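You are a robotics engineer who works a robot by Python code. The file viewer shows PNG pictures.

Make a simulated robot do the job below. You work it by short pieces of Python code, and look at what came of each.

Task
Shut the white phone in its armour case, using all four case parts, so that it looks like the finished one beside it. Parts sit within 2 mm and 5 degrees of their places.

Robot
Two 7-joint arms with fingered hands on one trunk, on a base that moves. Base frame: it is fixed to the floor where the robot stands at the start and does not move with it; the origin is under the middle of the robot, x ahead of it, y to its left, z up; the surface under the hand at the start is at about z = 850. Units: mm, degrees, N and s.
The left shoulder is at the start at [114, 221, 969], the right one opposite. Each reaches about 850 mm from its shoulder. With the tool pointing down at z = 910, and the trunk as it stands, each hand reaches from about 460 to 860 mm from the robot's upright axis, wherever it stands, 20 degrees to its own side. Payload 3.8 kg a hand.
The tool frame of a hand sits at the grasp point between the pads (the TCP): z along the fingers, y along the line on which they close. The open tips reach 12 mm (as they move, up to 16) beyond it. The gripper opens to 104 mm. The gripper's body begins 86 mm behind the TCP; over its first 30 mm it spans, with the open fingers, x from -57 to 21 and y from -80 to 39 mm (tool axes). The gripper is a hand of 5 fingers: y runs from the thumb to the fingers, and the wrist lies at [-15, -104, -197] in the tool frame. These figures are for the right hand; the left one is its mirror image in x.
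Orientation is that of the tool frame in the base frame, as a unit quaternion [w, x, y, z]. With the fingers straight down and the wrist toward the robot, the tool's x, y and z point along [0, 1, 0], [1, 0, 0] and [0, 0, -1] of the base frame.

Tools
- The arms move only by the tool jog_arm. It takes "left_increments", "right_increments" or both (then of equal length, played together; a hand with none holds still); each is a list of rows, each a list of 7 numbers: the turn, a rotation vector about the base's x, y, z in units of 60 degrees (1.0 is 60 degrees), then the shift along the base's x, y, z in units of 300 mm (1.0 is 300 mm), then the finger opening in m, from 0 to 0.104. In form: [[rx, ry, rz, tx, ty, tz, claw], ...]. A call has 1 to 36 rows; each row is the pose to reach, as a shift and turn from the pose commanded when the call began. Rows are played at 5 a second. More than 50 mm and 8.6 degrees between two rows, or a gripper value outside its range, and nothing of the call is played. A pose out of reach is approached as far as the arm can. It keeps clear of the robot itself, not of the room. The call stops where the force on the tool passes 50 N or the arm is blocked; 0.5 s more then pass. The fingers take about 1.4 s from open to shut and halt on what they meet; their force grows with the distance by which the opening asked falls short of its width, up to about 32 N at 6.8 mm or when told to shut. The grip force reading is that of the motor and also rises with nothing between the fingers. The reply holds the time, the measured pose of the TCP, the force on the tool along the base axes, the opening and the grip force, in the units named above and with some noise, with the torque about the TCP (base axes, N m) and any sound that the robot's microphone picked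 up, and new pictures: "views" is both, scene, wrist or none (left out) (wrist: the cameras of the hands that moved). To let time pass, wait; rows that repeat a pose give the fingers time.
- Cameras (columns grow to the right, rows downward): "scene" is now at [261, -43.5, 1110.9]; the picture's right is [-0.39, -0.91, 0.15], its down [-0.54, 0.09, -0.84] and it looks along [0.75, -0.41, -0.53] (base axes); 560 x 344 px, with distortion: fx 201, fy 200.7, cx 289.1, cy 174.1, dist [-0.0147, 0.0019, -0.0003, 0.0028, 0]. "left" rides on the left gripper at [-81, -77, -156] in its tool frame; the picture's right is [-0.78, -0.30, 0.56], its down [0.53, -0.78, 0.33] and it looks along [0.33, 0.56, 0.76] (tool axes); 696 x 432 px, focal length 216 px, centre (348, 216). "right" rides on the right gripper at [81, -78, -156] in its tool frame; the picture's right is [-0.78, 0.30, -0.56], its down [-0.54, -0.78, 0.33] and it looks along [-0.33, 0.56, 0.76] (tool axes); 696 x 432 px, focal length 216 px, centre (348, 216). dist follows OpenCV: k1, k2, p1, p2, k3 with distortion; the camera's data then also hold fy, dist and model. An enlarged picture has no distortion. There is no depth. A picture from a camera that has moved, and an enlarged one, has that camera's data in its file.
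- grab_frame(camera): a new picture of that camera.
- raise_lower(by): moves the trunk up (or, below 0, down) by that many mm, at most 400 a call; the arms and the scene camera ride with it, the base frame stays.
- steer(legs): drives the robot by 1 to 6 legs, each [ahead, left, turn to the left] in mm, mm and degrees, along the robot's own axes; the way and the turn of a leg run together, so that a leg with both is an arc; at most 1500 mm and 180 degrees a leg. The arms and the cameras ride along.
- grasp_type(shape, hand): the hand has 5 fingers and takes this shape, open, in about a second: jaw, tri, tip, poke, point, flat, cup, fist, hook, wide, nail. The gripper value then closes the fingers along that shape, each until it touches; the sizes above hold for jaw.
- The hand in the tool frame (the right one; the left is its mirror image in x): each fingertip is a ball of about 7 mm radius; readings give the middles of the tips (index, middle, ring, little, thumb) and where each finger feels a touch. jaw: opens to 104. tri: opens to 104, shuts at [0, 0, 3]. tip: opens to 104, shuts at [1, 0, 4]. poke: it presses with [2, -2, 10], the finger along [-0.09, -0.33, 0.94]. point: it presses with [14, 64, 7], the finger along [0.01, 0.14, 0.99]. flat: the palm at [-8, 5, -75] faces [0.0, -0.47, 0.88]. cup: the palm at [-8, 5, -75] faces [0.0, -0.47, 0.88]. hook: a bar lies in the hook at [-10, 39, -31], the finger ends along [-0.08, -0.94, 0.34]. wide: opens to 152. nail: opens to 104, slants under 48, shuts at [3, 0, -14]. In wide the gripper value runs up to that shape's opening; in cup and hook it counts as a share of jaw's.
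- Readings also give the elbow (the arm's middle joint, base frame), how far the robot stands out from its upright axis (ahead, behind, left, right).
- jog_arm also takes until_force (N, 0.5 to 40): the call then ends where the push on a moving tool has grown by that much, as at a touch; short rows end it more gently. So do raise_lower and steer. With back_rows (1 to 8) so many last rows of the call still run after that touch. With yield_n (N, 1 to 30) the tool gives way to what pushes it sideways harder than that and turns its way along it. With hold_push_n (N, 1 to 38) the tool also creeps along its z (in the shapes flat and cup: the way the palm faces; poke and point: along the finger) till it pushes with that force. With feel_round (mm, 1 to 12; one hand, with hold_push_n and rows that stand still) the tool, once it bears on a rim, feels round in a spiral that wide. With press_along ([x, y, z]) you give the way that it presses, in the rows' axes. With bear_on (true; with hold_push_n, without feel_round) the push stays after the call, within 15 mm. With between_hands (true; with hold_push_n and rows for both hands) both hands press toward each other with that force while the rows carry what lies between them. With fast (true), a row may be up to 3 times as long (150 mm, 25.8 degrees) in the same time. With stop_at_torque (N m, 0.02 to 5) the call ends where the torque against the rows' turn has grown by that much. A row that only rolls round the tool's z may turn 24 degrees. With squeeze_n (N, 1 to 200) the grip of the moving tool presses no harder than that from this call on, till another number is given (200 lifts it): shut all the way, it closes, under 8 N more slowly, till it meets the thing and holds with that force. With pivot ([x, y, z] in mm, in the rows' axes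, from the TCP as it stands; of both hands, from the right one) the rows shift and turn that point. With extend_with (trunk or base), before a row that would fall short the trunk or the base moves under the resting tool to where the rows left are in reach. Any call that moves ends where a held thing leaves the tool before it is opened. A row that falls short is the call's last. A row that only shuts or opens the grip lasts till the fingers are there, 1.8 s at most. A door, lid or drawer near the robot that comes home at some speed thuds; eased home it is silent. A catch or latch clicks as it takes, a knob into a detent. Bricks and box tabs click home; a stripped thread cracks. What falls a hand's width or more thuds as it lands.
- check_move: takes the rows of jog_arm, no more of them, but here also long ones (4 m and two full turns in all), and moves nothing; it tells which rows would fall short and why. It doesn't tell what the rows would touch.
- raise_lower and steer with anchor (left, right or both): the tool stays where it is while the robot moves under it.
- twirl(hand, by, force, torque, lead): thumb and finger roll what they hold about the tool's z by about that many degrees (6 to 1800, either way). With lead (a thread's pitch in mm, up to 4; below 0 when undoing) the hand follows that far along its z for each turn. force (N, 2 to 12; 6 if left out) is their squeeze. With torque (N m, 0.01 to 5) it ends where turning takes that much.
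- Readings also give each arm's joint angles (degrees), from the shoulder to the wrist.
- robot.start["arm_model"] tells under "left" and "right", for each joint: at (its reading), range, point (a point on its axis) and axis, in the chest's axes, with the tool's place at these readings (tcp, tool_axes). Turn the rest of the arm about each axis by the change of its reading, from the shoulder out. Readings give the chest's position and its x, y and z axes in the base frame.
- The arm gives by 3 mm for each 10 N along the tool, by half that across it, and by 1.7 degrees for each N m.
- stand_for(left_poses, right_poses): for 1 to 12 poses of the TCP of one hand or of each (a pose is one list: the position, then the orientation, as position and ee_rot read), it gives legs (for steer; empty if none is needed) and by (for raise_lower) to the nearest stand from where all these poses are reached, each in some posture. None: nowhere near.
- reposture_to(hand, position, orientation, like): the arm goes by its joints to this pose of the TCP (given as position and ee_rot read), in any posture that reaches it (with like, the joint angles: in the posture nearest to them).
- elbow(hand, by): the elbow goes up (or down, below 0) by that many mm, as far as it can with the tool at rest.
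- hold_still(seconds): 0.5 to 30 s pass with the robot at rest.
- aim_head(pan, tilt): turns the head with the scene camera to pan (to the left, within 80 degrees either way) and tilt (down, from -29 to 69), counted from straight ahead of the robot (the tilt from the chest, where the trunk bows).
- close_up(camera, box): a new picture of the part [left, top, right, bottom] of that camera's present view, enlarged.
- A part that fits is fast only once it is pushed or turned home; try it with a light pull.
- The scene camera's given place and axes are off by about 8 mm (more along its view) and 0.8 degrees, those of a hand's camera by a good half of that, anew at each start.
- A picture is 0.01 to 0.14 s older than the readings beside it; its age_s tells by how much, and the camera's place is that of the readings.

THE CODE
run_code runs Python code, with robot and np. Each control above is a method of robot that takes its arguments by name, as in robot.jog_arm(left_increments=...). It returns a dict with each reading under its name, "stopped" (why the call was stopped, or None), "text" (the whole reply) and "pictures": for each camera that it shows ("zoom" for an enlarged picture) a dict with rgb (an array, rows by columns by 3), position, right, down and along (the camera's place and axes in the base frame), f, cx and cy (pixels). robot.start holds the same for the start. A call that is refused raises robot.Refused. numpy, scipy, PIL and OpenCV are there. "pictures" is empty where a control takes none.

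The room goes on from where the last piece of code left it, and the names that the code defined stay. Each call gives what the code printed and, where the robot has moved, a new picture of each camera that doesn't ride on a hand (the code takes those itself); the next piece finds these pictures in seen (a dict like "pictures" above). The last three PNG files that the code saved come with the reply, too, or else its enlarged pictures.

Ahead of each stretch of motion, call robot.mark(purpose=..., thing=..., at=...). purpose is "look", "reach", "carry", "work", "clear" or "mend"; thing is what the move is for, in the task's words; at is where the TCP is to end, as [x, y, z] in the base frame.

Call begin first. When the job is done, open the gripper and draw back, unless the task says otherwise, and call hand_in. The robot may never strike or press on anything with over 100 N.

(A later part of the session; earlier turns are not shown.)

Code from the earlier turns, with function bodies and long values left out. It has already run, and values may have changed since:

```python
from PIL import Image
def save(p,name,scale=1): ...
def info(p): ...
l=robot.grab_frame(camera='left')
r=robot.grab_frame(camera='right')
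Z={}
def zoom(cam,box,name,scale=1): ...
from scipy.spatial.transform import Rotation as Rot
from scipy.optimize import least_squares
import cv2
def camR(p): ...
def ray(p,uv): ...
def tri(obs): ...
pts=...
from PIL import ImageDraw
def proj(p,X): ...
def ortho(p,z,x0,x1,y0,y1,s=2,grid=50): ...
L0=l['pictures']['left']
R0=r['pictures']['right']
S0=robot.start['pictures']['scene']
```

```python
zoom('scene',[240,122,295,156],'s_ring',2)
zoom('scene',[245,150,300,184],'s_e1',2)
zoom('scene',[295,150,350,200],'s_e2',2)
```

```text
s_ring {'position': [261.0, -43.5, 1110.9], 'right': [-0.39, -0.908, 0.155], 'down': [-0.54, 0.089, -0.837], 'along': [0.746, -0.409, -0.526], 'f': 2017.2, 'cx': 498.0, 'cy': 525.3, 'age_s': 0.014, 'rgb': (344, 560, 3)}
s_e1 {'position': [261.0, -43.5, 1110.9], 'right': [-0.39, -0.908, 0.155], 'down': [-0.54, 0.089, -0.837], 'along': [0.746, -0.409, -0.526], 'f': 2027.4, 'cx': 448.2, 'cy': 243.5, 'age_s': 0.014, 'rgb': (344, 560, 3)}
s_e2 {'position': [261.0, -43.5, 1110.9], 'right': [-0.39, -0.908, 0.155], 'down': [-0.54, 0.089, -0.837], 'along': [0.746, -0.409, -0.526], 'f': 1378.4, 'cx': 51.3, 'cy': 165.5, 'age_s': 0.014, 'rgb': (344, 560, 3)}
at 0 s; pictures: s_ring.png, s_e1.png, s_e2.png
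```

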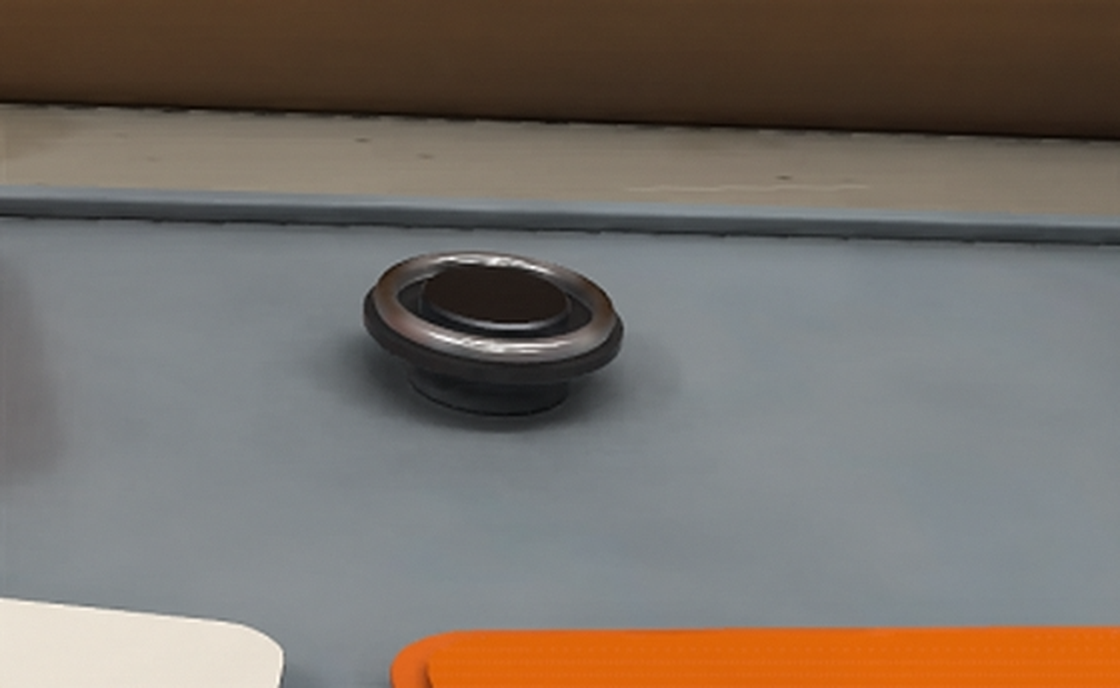

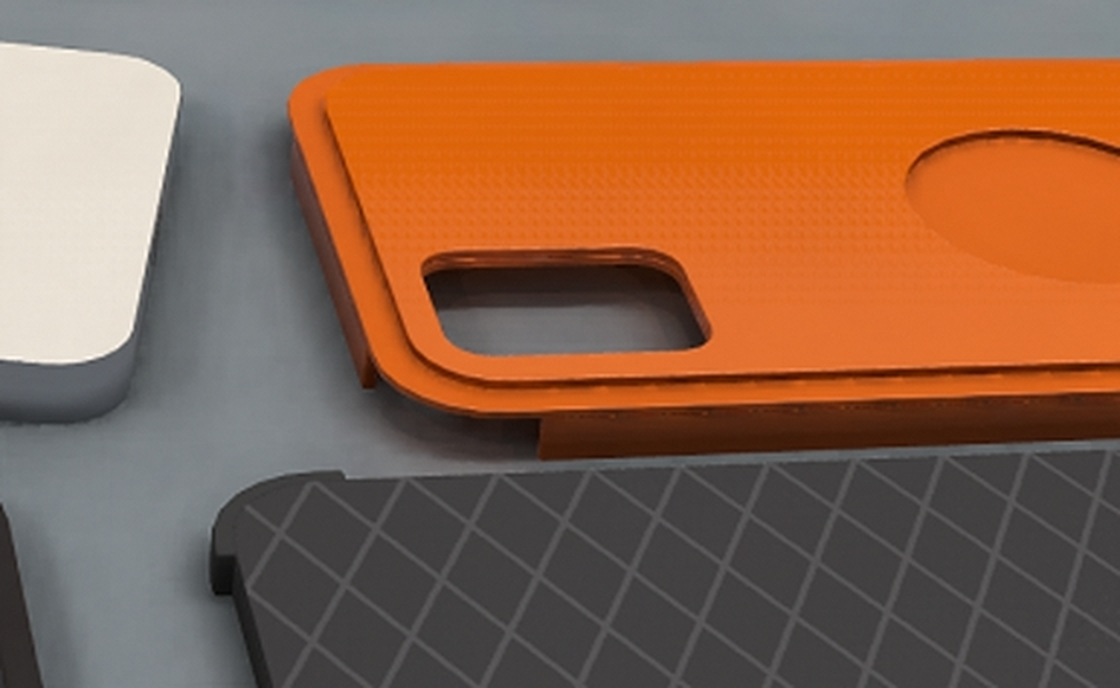

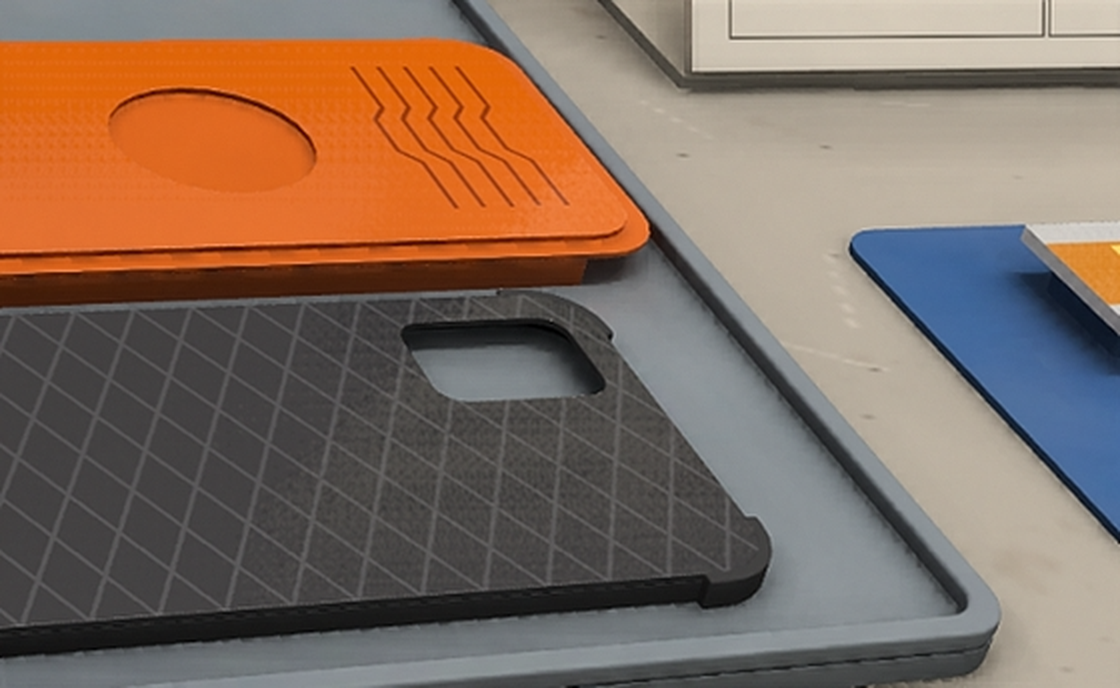

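```python
import time
def hires(cam,box,k=5.8):
    W,H=(560,344) if cam=='scene' else (696,432)
    tw,th=W/k,H/k
    l_,t_,r_,b_=box
    nx=int(np.ceil((r_-l_)/(tw*0.85)));ny=int(np.ceil((b_-t_)/(th*0.85)))
    tiles=[]
    for i in range(nx):
        for j in range(ny):
            cx=l_+(i+.5)*(r_-l_)/nx; cy=t_+(j+.5)*(b_-t_)/ny
            cx=min(max(cx,tw/2),W-tw/2);cy=min(max(cy,th/2),H-th/2)
            bx=[int(round(cx-tw/2)),int(round(cy-th/2)),int(round(cx+tw/2)),int(round(cy+th/2))]
            tiles.append(robot.close_up(camera=cam,box=bx)['pictures']['zoom'])
    f=np.mean([t['f'] for t in tiles])
    x0=min(-t['cx']/t['f'] for t in tiles);x1=max((t['rgb'].shape[1]-t['cx'])/t['f'] for t in tiles)
    y0=min(-t['cy']/t['f'] for t in tiles);y1=max((t['rgb'].shape[0]-t['cy'])/t['f'] for t in tiles)
    w,h=int((x1-x0)*f),int((y1-y0)*f);cx,cy=-x0*f,-y0*f
    acc=np.zeros((h,w,3),np.float32);wt=np.zeros((h,w),np.float32)
    for t in tiles:
        s=f/t['f'];M=np.array([[s,0,cx-s*t['cx']+.5*s-.5],[0,s,cy-s*t['cy']+.5*s-.5]])
        hh,ww=t['rgb'].shape[:2]
        m=np.minimum.outer(np.minimum(np.arange(hh),np.arange(hh)[::-1]),np.minimum(np.arange(ww),np.arange(ww)[::-1])).astype(np.float32)
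        m=np.clip(m-1,0,40)+0
        a=cv2.warpAffine(np.asarray(t['rgb']).astype(np.float32),M,(w,h),flags=cv2.INTER_CUBIC,borderMode=cv2.BORDER_REPLICATE);mm=cv2.warpAffine(m,M,(w,h))
        acc+=a*mm[...,None];wt+=mm
    img=np.clip(acc/np.maximum(wt,1e-6)[...,None],0,255).astype(np.uint8)
    P=np.array([t['position'] for t in tiles]);Rs=Rot.from_matrix([camR(t) for t in tiles])
    R=Rs.mean().as_matrix()
    return dict(rgb=img,f=f,cx=cx,cy=cy,position=P.mean(0),right=R[:,0],down=R[:,1],along=R[:,2],cam=cam,valid=wt>0,sd=(P.std(0),len(tiles)))
V={}
t=time.time()
V['S0']=hires('scene',[122,122,360,222]);V['L0']=hires('left',[395,15,696,280]);V['R0']=hires('right',[100,42,368,255])
print(time.time()-t)
for k in V: print(k,V[k]['rgb'].shape,V[k]['sd']); save(V[k],k+'.png')
```

```text
39.98685550689697
S0 (636, 1472, 3) (array([0.00000000e+00, 0.00000000e+00, 2.27373675e-13]), 6)
L0 (1653, 1793, 3) (array([0.00000000e+00, 0.00000000e+00, 2.27373675e-13]), 15)
R0 (1358, 1727, 3) (array([1.13686838e-13, 5.68434189e-14, 2.27373675e-13]), 12)
at 0 s; pictures: S0.png, L0.png, R0.png
```

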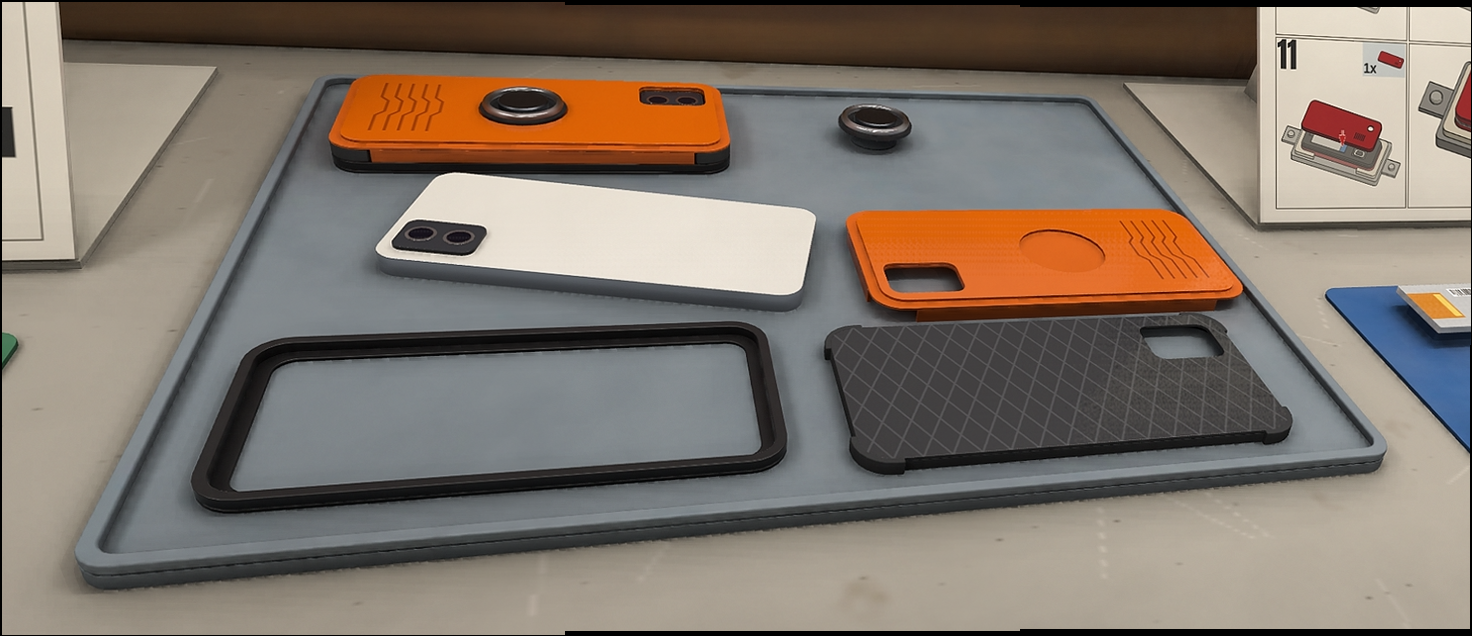

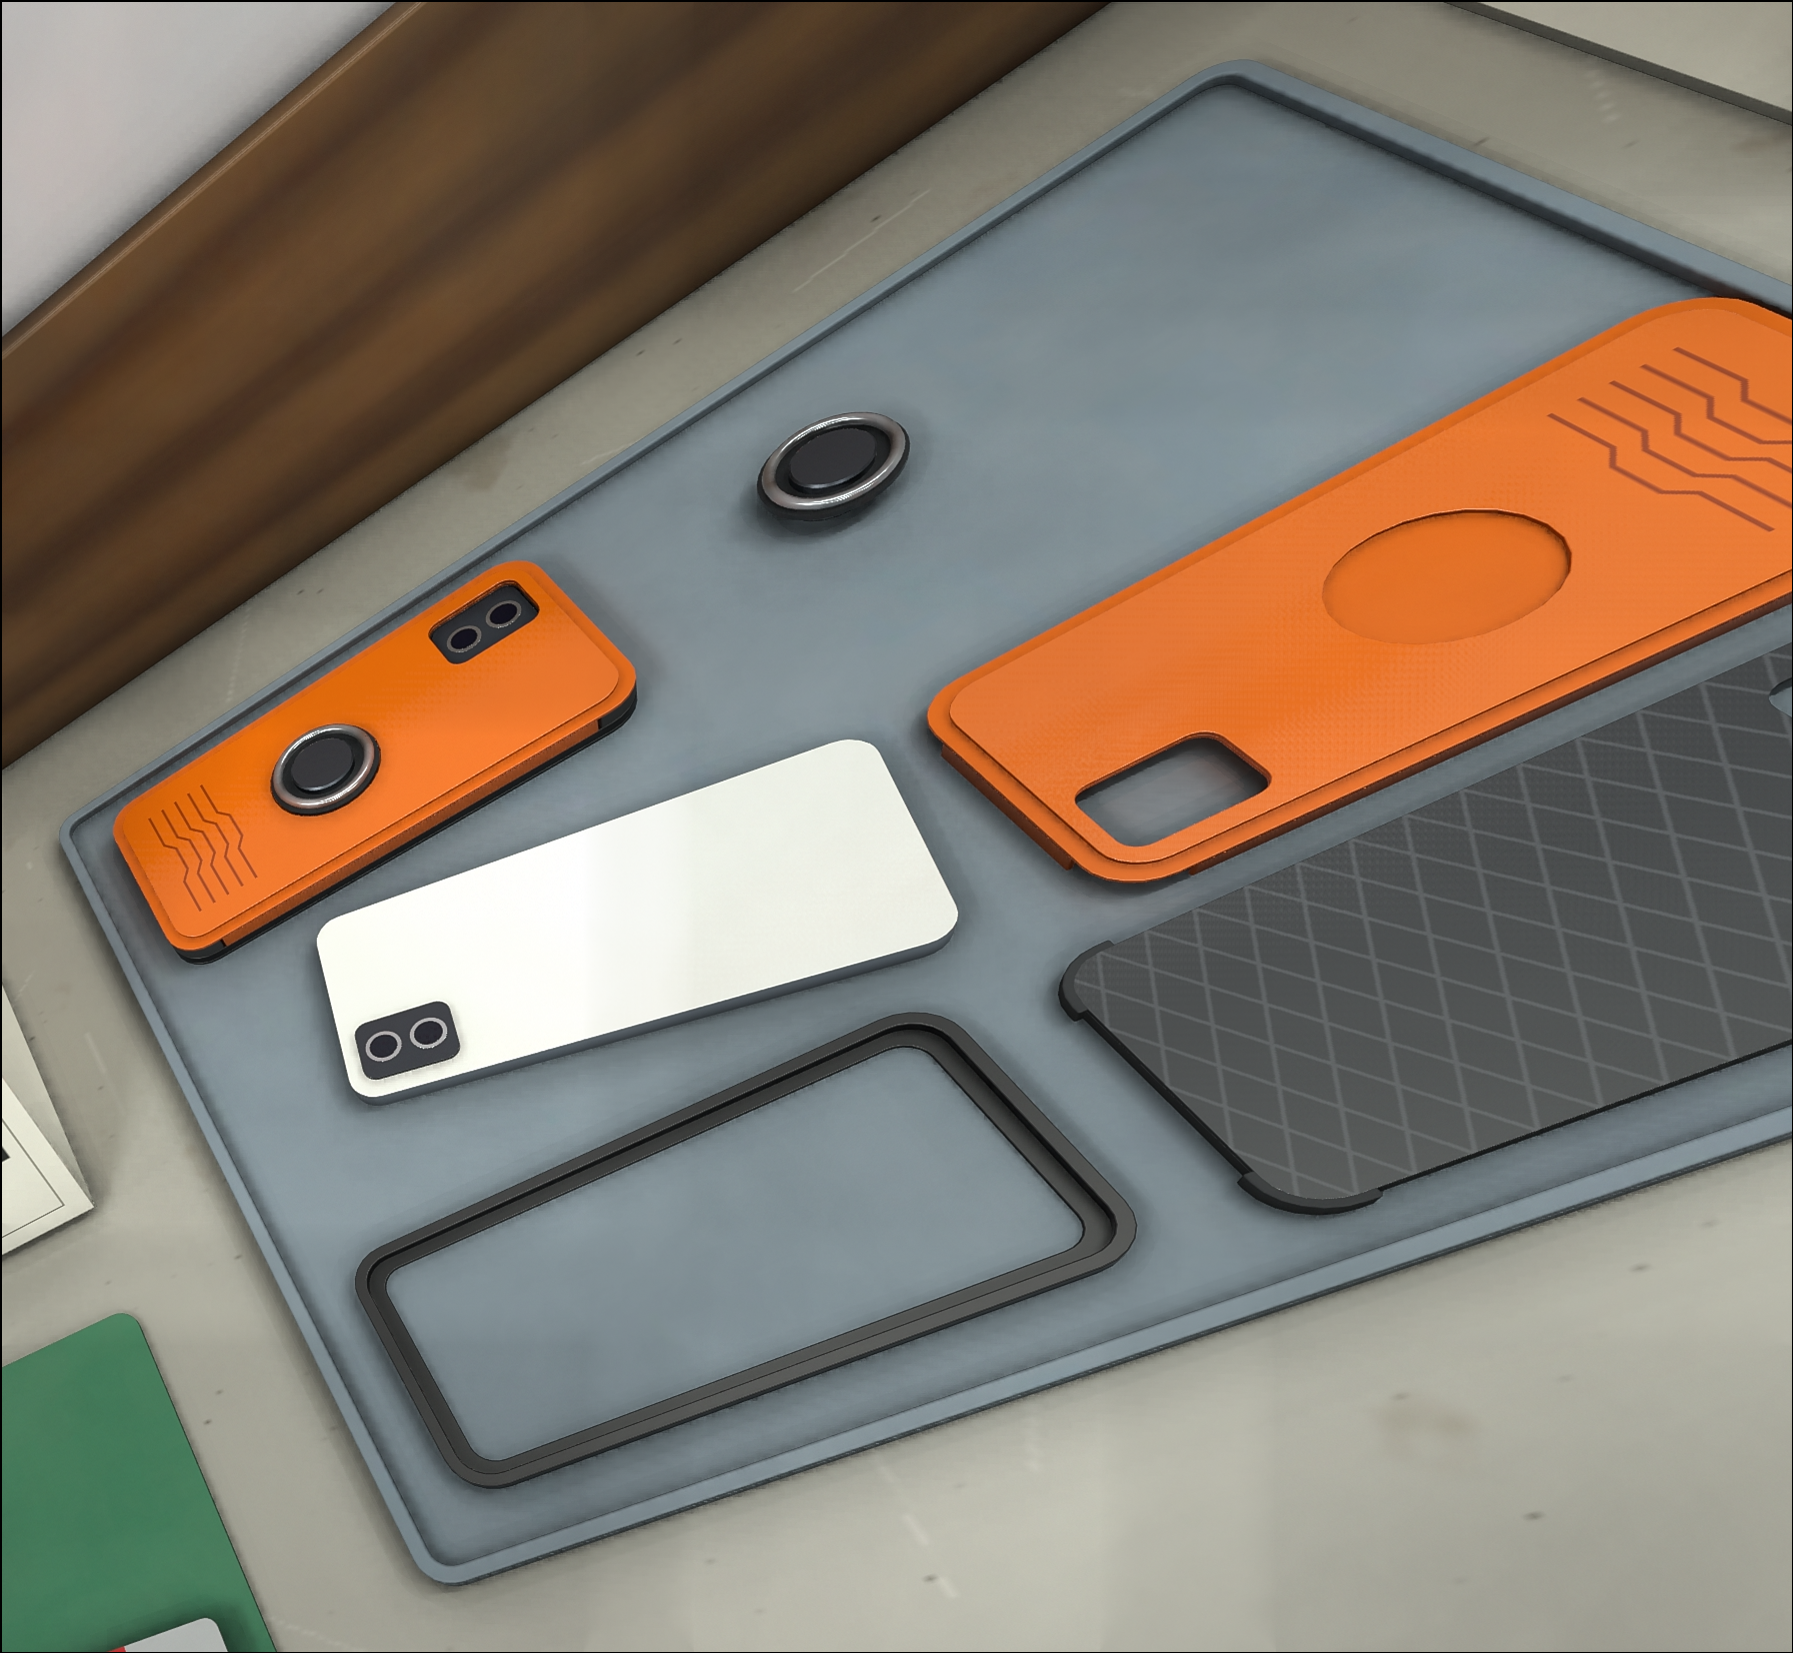

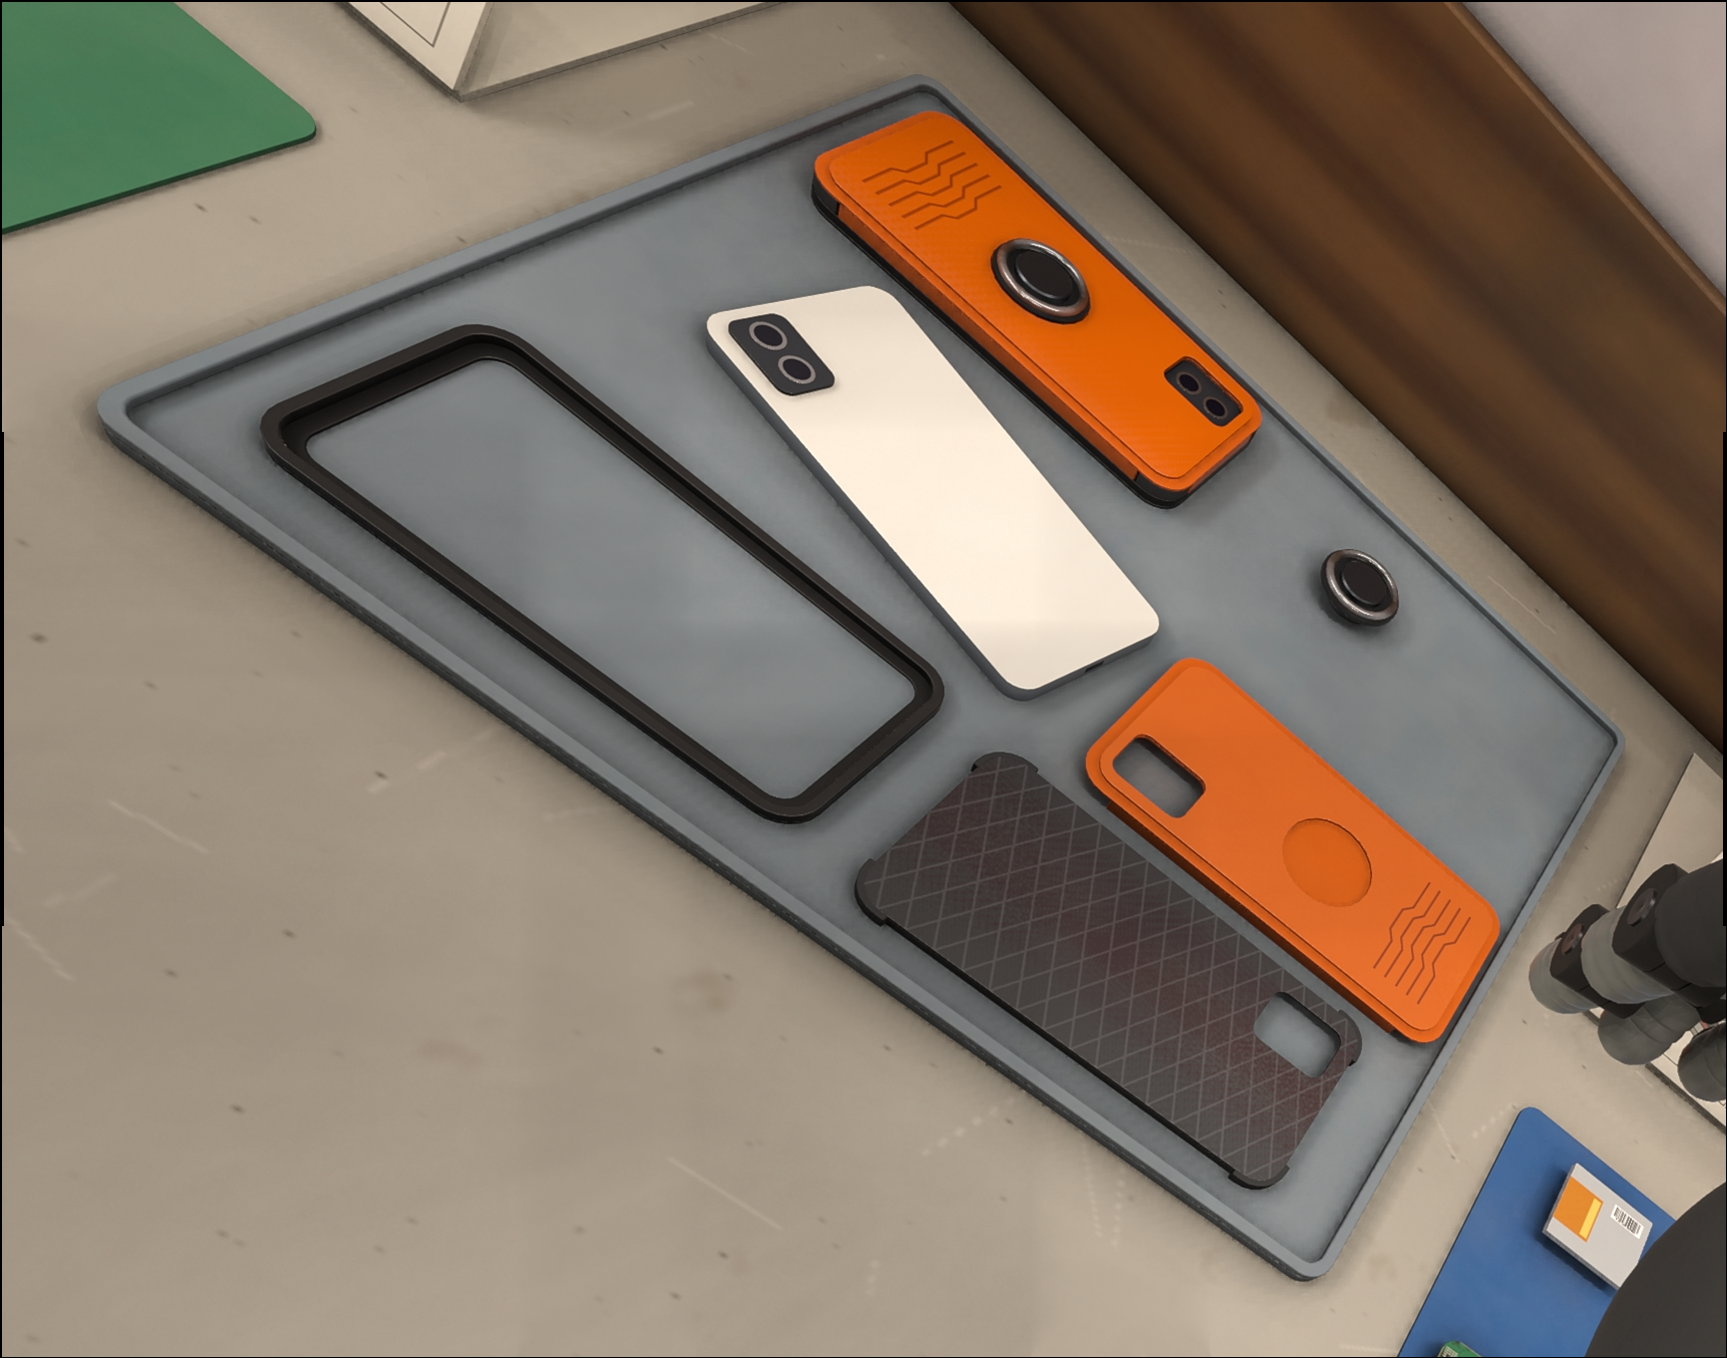

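```python
P0={
'lensA':dict(S0=(420,234),L0=(382,1046),R0=(767,334)),
'lensB':dict(S0=(458,237),L0=(429,1031),R0=(797,370)),
'fl1':dict(S0=(657,99),L0=(464,639),R0=(1189,383)),
'fl2':dict(S0=(688,100),L0=(503,613),R0=(1215,407)),
'fring':dict(S0=(522,98),L0=(324,764),R0=(1043,274)),
'ring':dict(S0=(876,116),L0=(833,456),R0=(1363,580)),
'g1':dict(S0=(368,129),L0=(199,910),R0=(863,180)),
'g5':dict(S0=(427,130),L0=(256,877),R0=(916,228)),
'h1':dict(S0=(385,83),L0=(150,819),R0=(951,141)),
'h5':dict(S0=(441,85),L0=(203,786),R0=(1000,187)),
's1':dict(S0=(1120,221),L0=(1549,414),R0=(1428,883)),
's5':dict(S0=(1165,221),L0=(1676,348),R0=(1470,917)),
't1':dict(S0=(1163,277),L0=(1773,530),R0=(1374,968)),
'b1':dict(S0=(904,462),L0=(1381,1193),R0=(884,918)),
'b2':dict(S0=(849,437),L0=(1239,1179),R0=(871,860)),
'b3':dict(S0=(861,326),L0=(1111,941),R0=(1037,769)),
'stand':dict(S0=(80,261),L0=(93,1205),R0=(461,93)),
'speck':dict(L0=(930,1578),R0=(380,776)),
'speck2':dict(L0=(1534,1515),R0=(289,934)),
}
CAL={'scene':np.zeros(6),'left':np.zeros(6),'right':np.zeros(6)}
def campose(v,cal=None):
    c=(CAL if cal is None else cal)[v['cam']];R=camR(v)
    o=np.array(v['position'],float)+R@c[3:];R=R@Rot.from_rotvec(np.radians(c[:3])).as_matrix()
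    return o,R
def pj(v,X,cal=None):
    o,R=campose(v,cal);c=(np.asarray(X,float)-o)@R
    return np.stack([v['f']*c[...,0]/c[...,2]+v['cx'],v['f']*c[...,1]/c[...,2]+v['cy']],-1)
def vray(v,uv,cal=None):
    o,R=campose(v,cal);d=R@np.array([(uv[0]-v['cx'])/v['f'],(uv[1]-v['cy'])/v['f'],1]);return o,d/np.linalg.norm(d)
def onz(v,uv,z):
    o,d=vray(v,uv);return o+d*(z-o[2])/d[2]
def vtri(obs):
    A=np.zeros((3,3));b=np.zeros(3);rs=[]
    for n,uv in obs.items():
        o,d=vray(V[n],uv);M=np.eye(3)-np.outer(d,d);A+=M;b+=M@o;rs.append((o,M))
    X=np.linalg.solve(A,b);return X,[round(float(np.linalg.norm(M@(X-o))),2) for o,M in rs]
SIG={'scene':np.array([.5,.5,.5,4,4,7]),'left':np.array([.3,.3,.3,2.3,2.3,4]),'right':np.array([.3,.3,.3,2.3,2.3,4])}
names=list(P0)
def res(x):
    cal={c:x[6*i:6*i+6] for i,c in enumerate(CAL)};r=[cal[c]/SIG[c] for c in cal]
    for i,n in enumerate(names):
        X=x[18+3*i:21+3*i]
        for vn,uv in P0[n].items(): r.append((pj(V[vn],X,cal)-uv)/1.0)
    return np.concatenate(r)
x0=np.concatenate([np.zeros(18)]+[vtri(P0[n])[0] for n in names])
s=least_squares(res,x0,loss='soft_l1')
for i,c in enumerate(CAL): CAL[c]=s.x[6*i:6*i+6].copy();print(c,CAL[c].round(2))
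for n in names: X,e=vtri(P0[n]);print(n,X.round(1),e)
```

```text
scene [-0.17 -0.94 -0.03 -1.89 -1.25 11.86]
left [-0.12  0.09  0.15  0.04 -0.59  0.78]
right [ 0.13  0.26 -0.05 -0.41  1.25 -4.  ]
lensA [700.5 -13.1 873.6] [0.21, 0.07, 0.21]
lensB [695.8 -26.5 873.8] [0.29, 0.34, 0.27]
fl1 [ 819.  -116.2  877.2] [0.43, 0.12, 0.38]
fl2 [ 817.8 -130.   877.3] [0.38, 0.23, 0.25]
fring [803.7 -55.  884.8] [0.45, 0.09, 0.37]
ring [ 788.4 -217.9  880.3] [0.42, 0.28, 0.42]
g1 [786.8   7.1 878.6] [0.11, 0.05, 0.1]
g5 [784.2 -15.2 878.8] [0.13, 0.2, 0.09]
h1 [836.6   1.9 879.3] [0.56, 0.42, 0.19]
h5 [834.3 -20.7 879.2] [0.08, 0.02, 0.09]
s1 [ 677.6 -303.6  874. ] [0.08, 0.39, 0.39]
s5 [ 675.4 -326.   874.1] [0.66, 0.17, 0.52]
t1 [ 625.9 -298.5  874.6] [0.18, 0.21, 0.22]
b1 [ 538.4 -154.8  869. ] [0.19, 0.3, 0.46]
b2 [ 553.9 -140.8  868.5] [0.62, 1.0, 0.74]
b3 [ 616.9 -162.6  870. ] [0.12, 0.09, 0.2]
stand [714.9  96.7 861.8] [0.34, 0.49, 0.36]
speck [502.9 -36.4 857.3] [0.13, 0.13]
speck2 [454.2 -89.5 939.8] [22.58, 22.58]
at 0 s; pictures: none, as the robot has not moved
```

```python
del P0['speck2']
from scipy.ndimage import map_coordinates, gaussian_filter
def rrect(L,W,r,nl=26,nw=12,nc=6):
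    # u along length, v across; returns pts, outward normals, tag (0 long side,1 short side,2 corner)
    P=[];N=[];T=[]
    for s in(1,-1):
        for t in (np.arange(nl)+.5)/nl*2-1: P.append((t*(L/2-r),s*W/2));N.append((0,s));T.append(0)
        for t in (np.arange(nw)+.5)/nw*2-1: P.append((s*L/2,t*(W/2-r)));N.append((s,0));T.append(1)
        for s2 in(1,-1):
            for a in (np.arange(nc)+.5)/nc*np.pi/2:
                n=(s*np.cos(a),s2*np.sin(a));P.append((s*(L/2-r)+r*n[0],s2*(W/2-r)+r*n[1]));N.append(n);T.append(2)
    return np.array(P),np.array(N,float),np.array(T)
def circ(r,n=24):
    a=np.arange(n)/n*2*np.pi;N=np.c_[np.cos(a),np.sin(a)];return r*N,N,np.full(n,2)
# object frame: u along length (+u = camera end), v = z x u ; yaw = angle of u from base +y
D=dict(pL=156.,pW=73.,pr=9.,pt=8.,bu=60.,bv=21.,bL=29.,bW=19.,br=4.,bh=1.5,la=67.,lb=53.,lr=5.,
 fL=166.,fW=82.,fr=13.,fh=6.,fiL=158.,fiW=74.,fir=9.5,flL=148.,flW=68.,flr=8.,flh=1.,
 nL=162.,nW=78.,nr=11.,nh=5.5,nbL=166.,nbW=82.,nbr=13.,nwu=60.,nwv=21.,nwL=31.,nwW=21.,nwr=5.,
 sL=166.,sW=82.,sr=13.,sh=8.,s2L=158.,s2W=74.,s2r=10.,s2h=1.2,ru=-10.,rr=18.5,swu=60.,swv=21.,swL=31.,swW=21.,swr=5.,
 gr=17.5,gh=5.,gt=2.,gc=10.)
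def curves(kind,D):
    d=D;C=[]
    def add(name,pn,z,mode,off=(0,0),sel=None,inner=False):
        P,N,T=pn;m=np.ones(len(P),bool) if sel is None else sel(P,N,T)
        C.append((name,np.c_[P+off,np.full(len(P),z)],-N if inner else N,mode,m))
    if kind=='phone':   # z=0 at top face
        add('top',rrect(d['pL'],d['pW'],d['pr']),0,'all');add('bot',rrect(d['pL'],d['pW'],d['pr']),-d['pt'],'near')
        add('bump',rrect(d['bL'],d['bW'],d['br'],5,3,2),d['bh'],'far',(d['bu'],d['bv']));add('bumpb',rrect(d['bL'],d['bW'],d['br'],5,3,2),0,'near',(d['bu'],d['bv']))
    if kind=='frame':
        add('top',rrect(d['fL'],d['fW'],d['fr']),0,'far');add('bot',rrect(d['fL'],d['fW'],d['fr']),-d['fh'],'near')
        add('in',rrect(d['fiL'],d['fiW'],d['fir']),0,'near',inner=True)
        add('lip',rrect(d['flL'],d['flW'],d['flr']),-d['fh'],'near',inner=True)
    if kind=='liner':
        mid=lambda P,N,T:((T==0)&(abs(P[:,0])<62))|((T==1)&(abs(P[:,1])<22))
        add('top',rrect(d['nL'],d['nW'],d['nr']),0,'all',sel=mid);add('bot',rrect(d['nL'],d['nW'],d['nr']),-d['nh'],'near',sel=mid)
        cor=lambda P,N,T:T==2
        add('btop',rrect(d['nbL'],d['nbW'],d['nbr']),0,'far',sel=cor);add('bbot',rrect(d['nbL'],d['nbW'],d['nbr']),-d['nh'],'near',sel=cor)
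        add('win',rrect(d['nwL'],d['nwW'],d['nwr'],5,3,2),0,'far',(d['nwu'],d['nwv']),inner=True)
    if kind in('shell','fin'):  # z=0 at top of the raised plate
        add('top',rrect(d['sL'],d['sW'],d['sr']),-d['s2h'],'far')
        add('top2',rrect(d['s2L'],d['s2W'],d['s2r']),0,'near')
        mid=lambda P,N,T:((T==0)&(abs(P[:,0])<62))|((T==1)&(abs(P[:,1])<22))
        add('bot',rrect(d['sL'],d['sW'],d['sr']),-d['sh'],'near',sel=mid)
        add('win',rrect(d['swL'],d['swW'],d['swr'],5,3,2),0,'far',(d['swu'],d['swv']),inner=True)
        if kind=='shell': add('rec',circ(d['rr']),0,'all',(d['ru'],0),inner=True)
    if kind=='ring':  # z=0 at top of base disc
        add('top',circ(d['gr']),0,'far');add('bot',circ(d['gr']),-d['gt'],'near')
    return C
def Tobj(p):  # p=(x,y,z,yaw[,tilt about u,tilt about v])
    R=Rot.from_euler('z',p[3]+90,degrees=True).as_matrix()
    if len(p)>4: R=R@Rot.from_rotvec(np.radians([p[4],p[5],0])).as_matrix()
    return np.array(p[:3],float),R
O={'phone':[700.,-81,872,-19.5],'frame':[596.,-40,868,-5.5],'liner':[573.,-225,869,174.5],'shell':[653.,-253,874.3,-5.5],'fin':[811.,-64,879,174.5],'ring':[788.4,-217.9,876,0]}
KIND={k:k for k in O}
def world(name,pose,D,v,cal=None):
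    t,R=Tobj(pose);o,_=campose(v,cal);out=[]
    for cn,P,N,mode,m in curves(KIND[name],D):
        X=P@R.T+t;n3=np.c_[N,np.zeros(len(N))]@R.T;tg=np.c_[-N[:,1],N[:,0],np.zeros(len(N))]@R.T
        e=o-X;e/=np.linalg.norm(e,axis=1)[:,None];s=(n3*e).sum(1)
        vis=m&((s>0.08) if mode=='near' else (s<-0.02) if mode=='far' else True)
        out.append((cn,X,tg,vis))
    return out
def overlay(vn,names,fn,box=None,scale=1,poses=None,hits=None,gamma=1):
    v=V[vn];a=v['rgb']
    if gamma!=1: a=(255*(a/255.)**gamma).astype(np.uint8)
    im=Image.fromarray(a)
    if box is None: box=(0,0,im.width,im.height)
    box=[int(b) for b in box]
    im=im.crop(box);im=im.resize((int(im.width*scale),int(im.height*scale)),Image.LANCZOS);d=ImageDraw.Draw(im)
    for n in names:
        for cn,X,tg,vis in world(n,(poses or O)[n],D,v):
            for q in (pj(v,X[vis])-box[:2])*scale: d.ellipse([q[0]-1.3,q[1]-1.3,q[0]+1.3,q[1]+1.3],fill=(0,255,0))
    im.save(fn)
for vn in ['S0','L0','R0']: overlay(vn,list(O),'ov_'+vn+'.png')
```

```text
at 0 s; pictures: ov_S0.png, ov_L0.png, ov_R0.png
```

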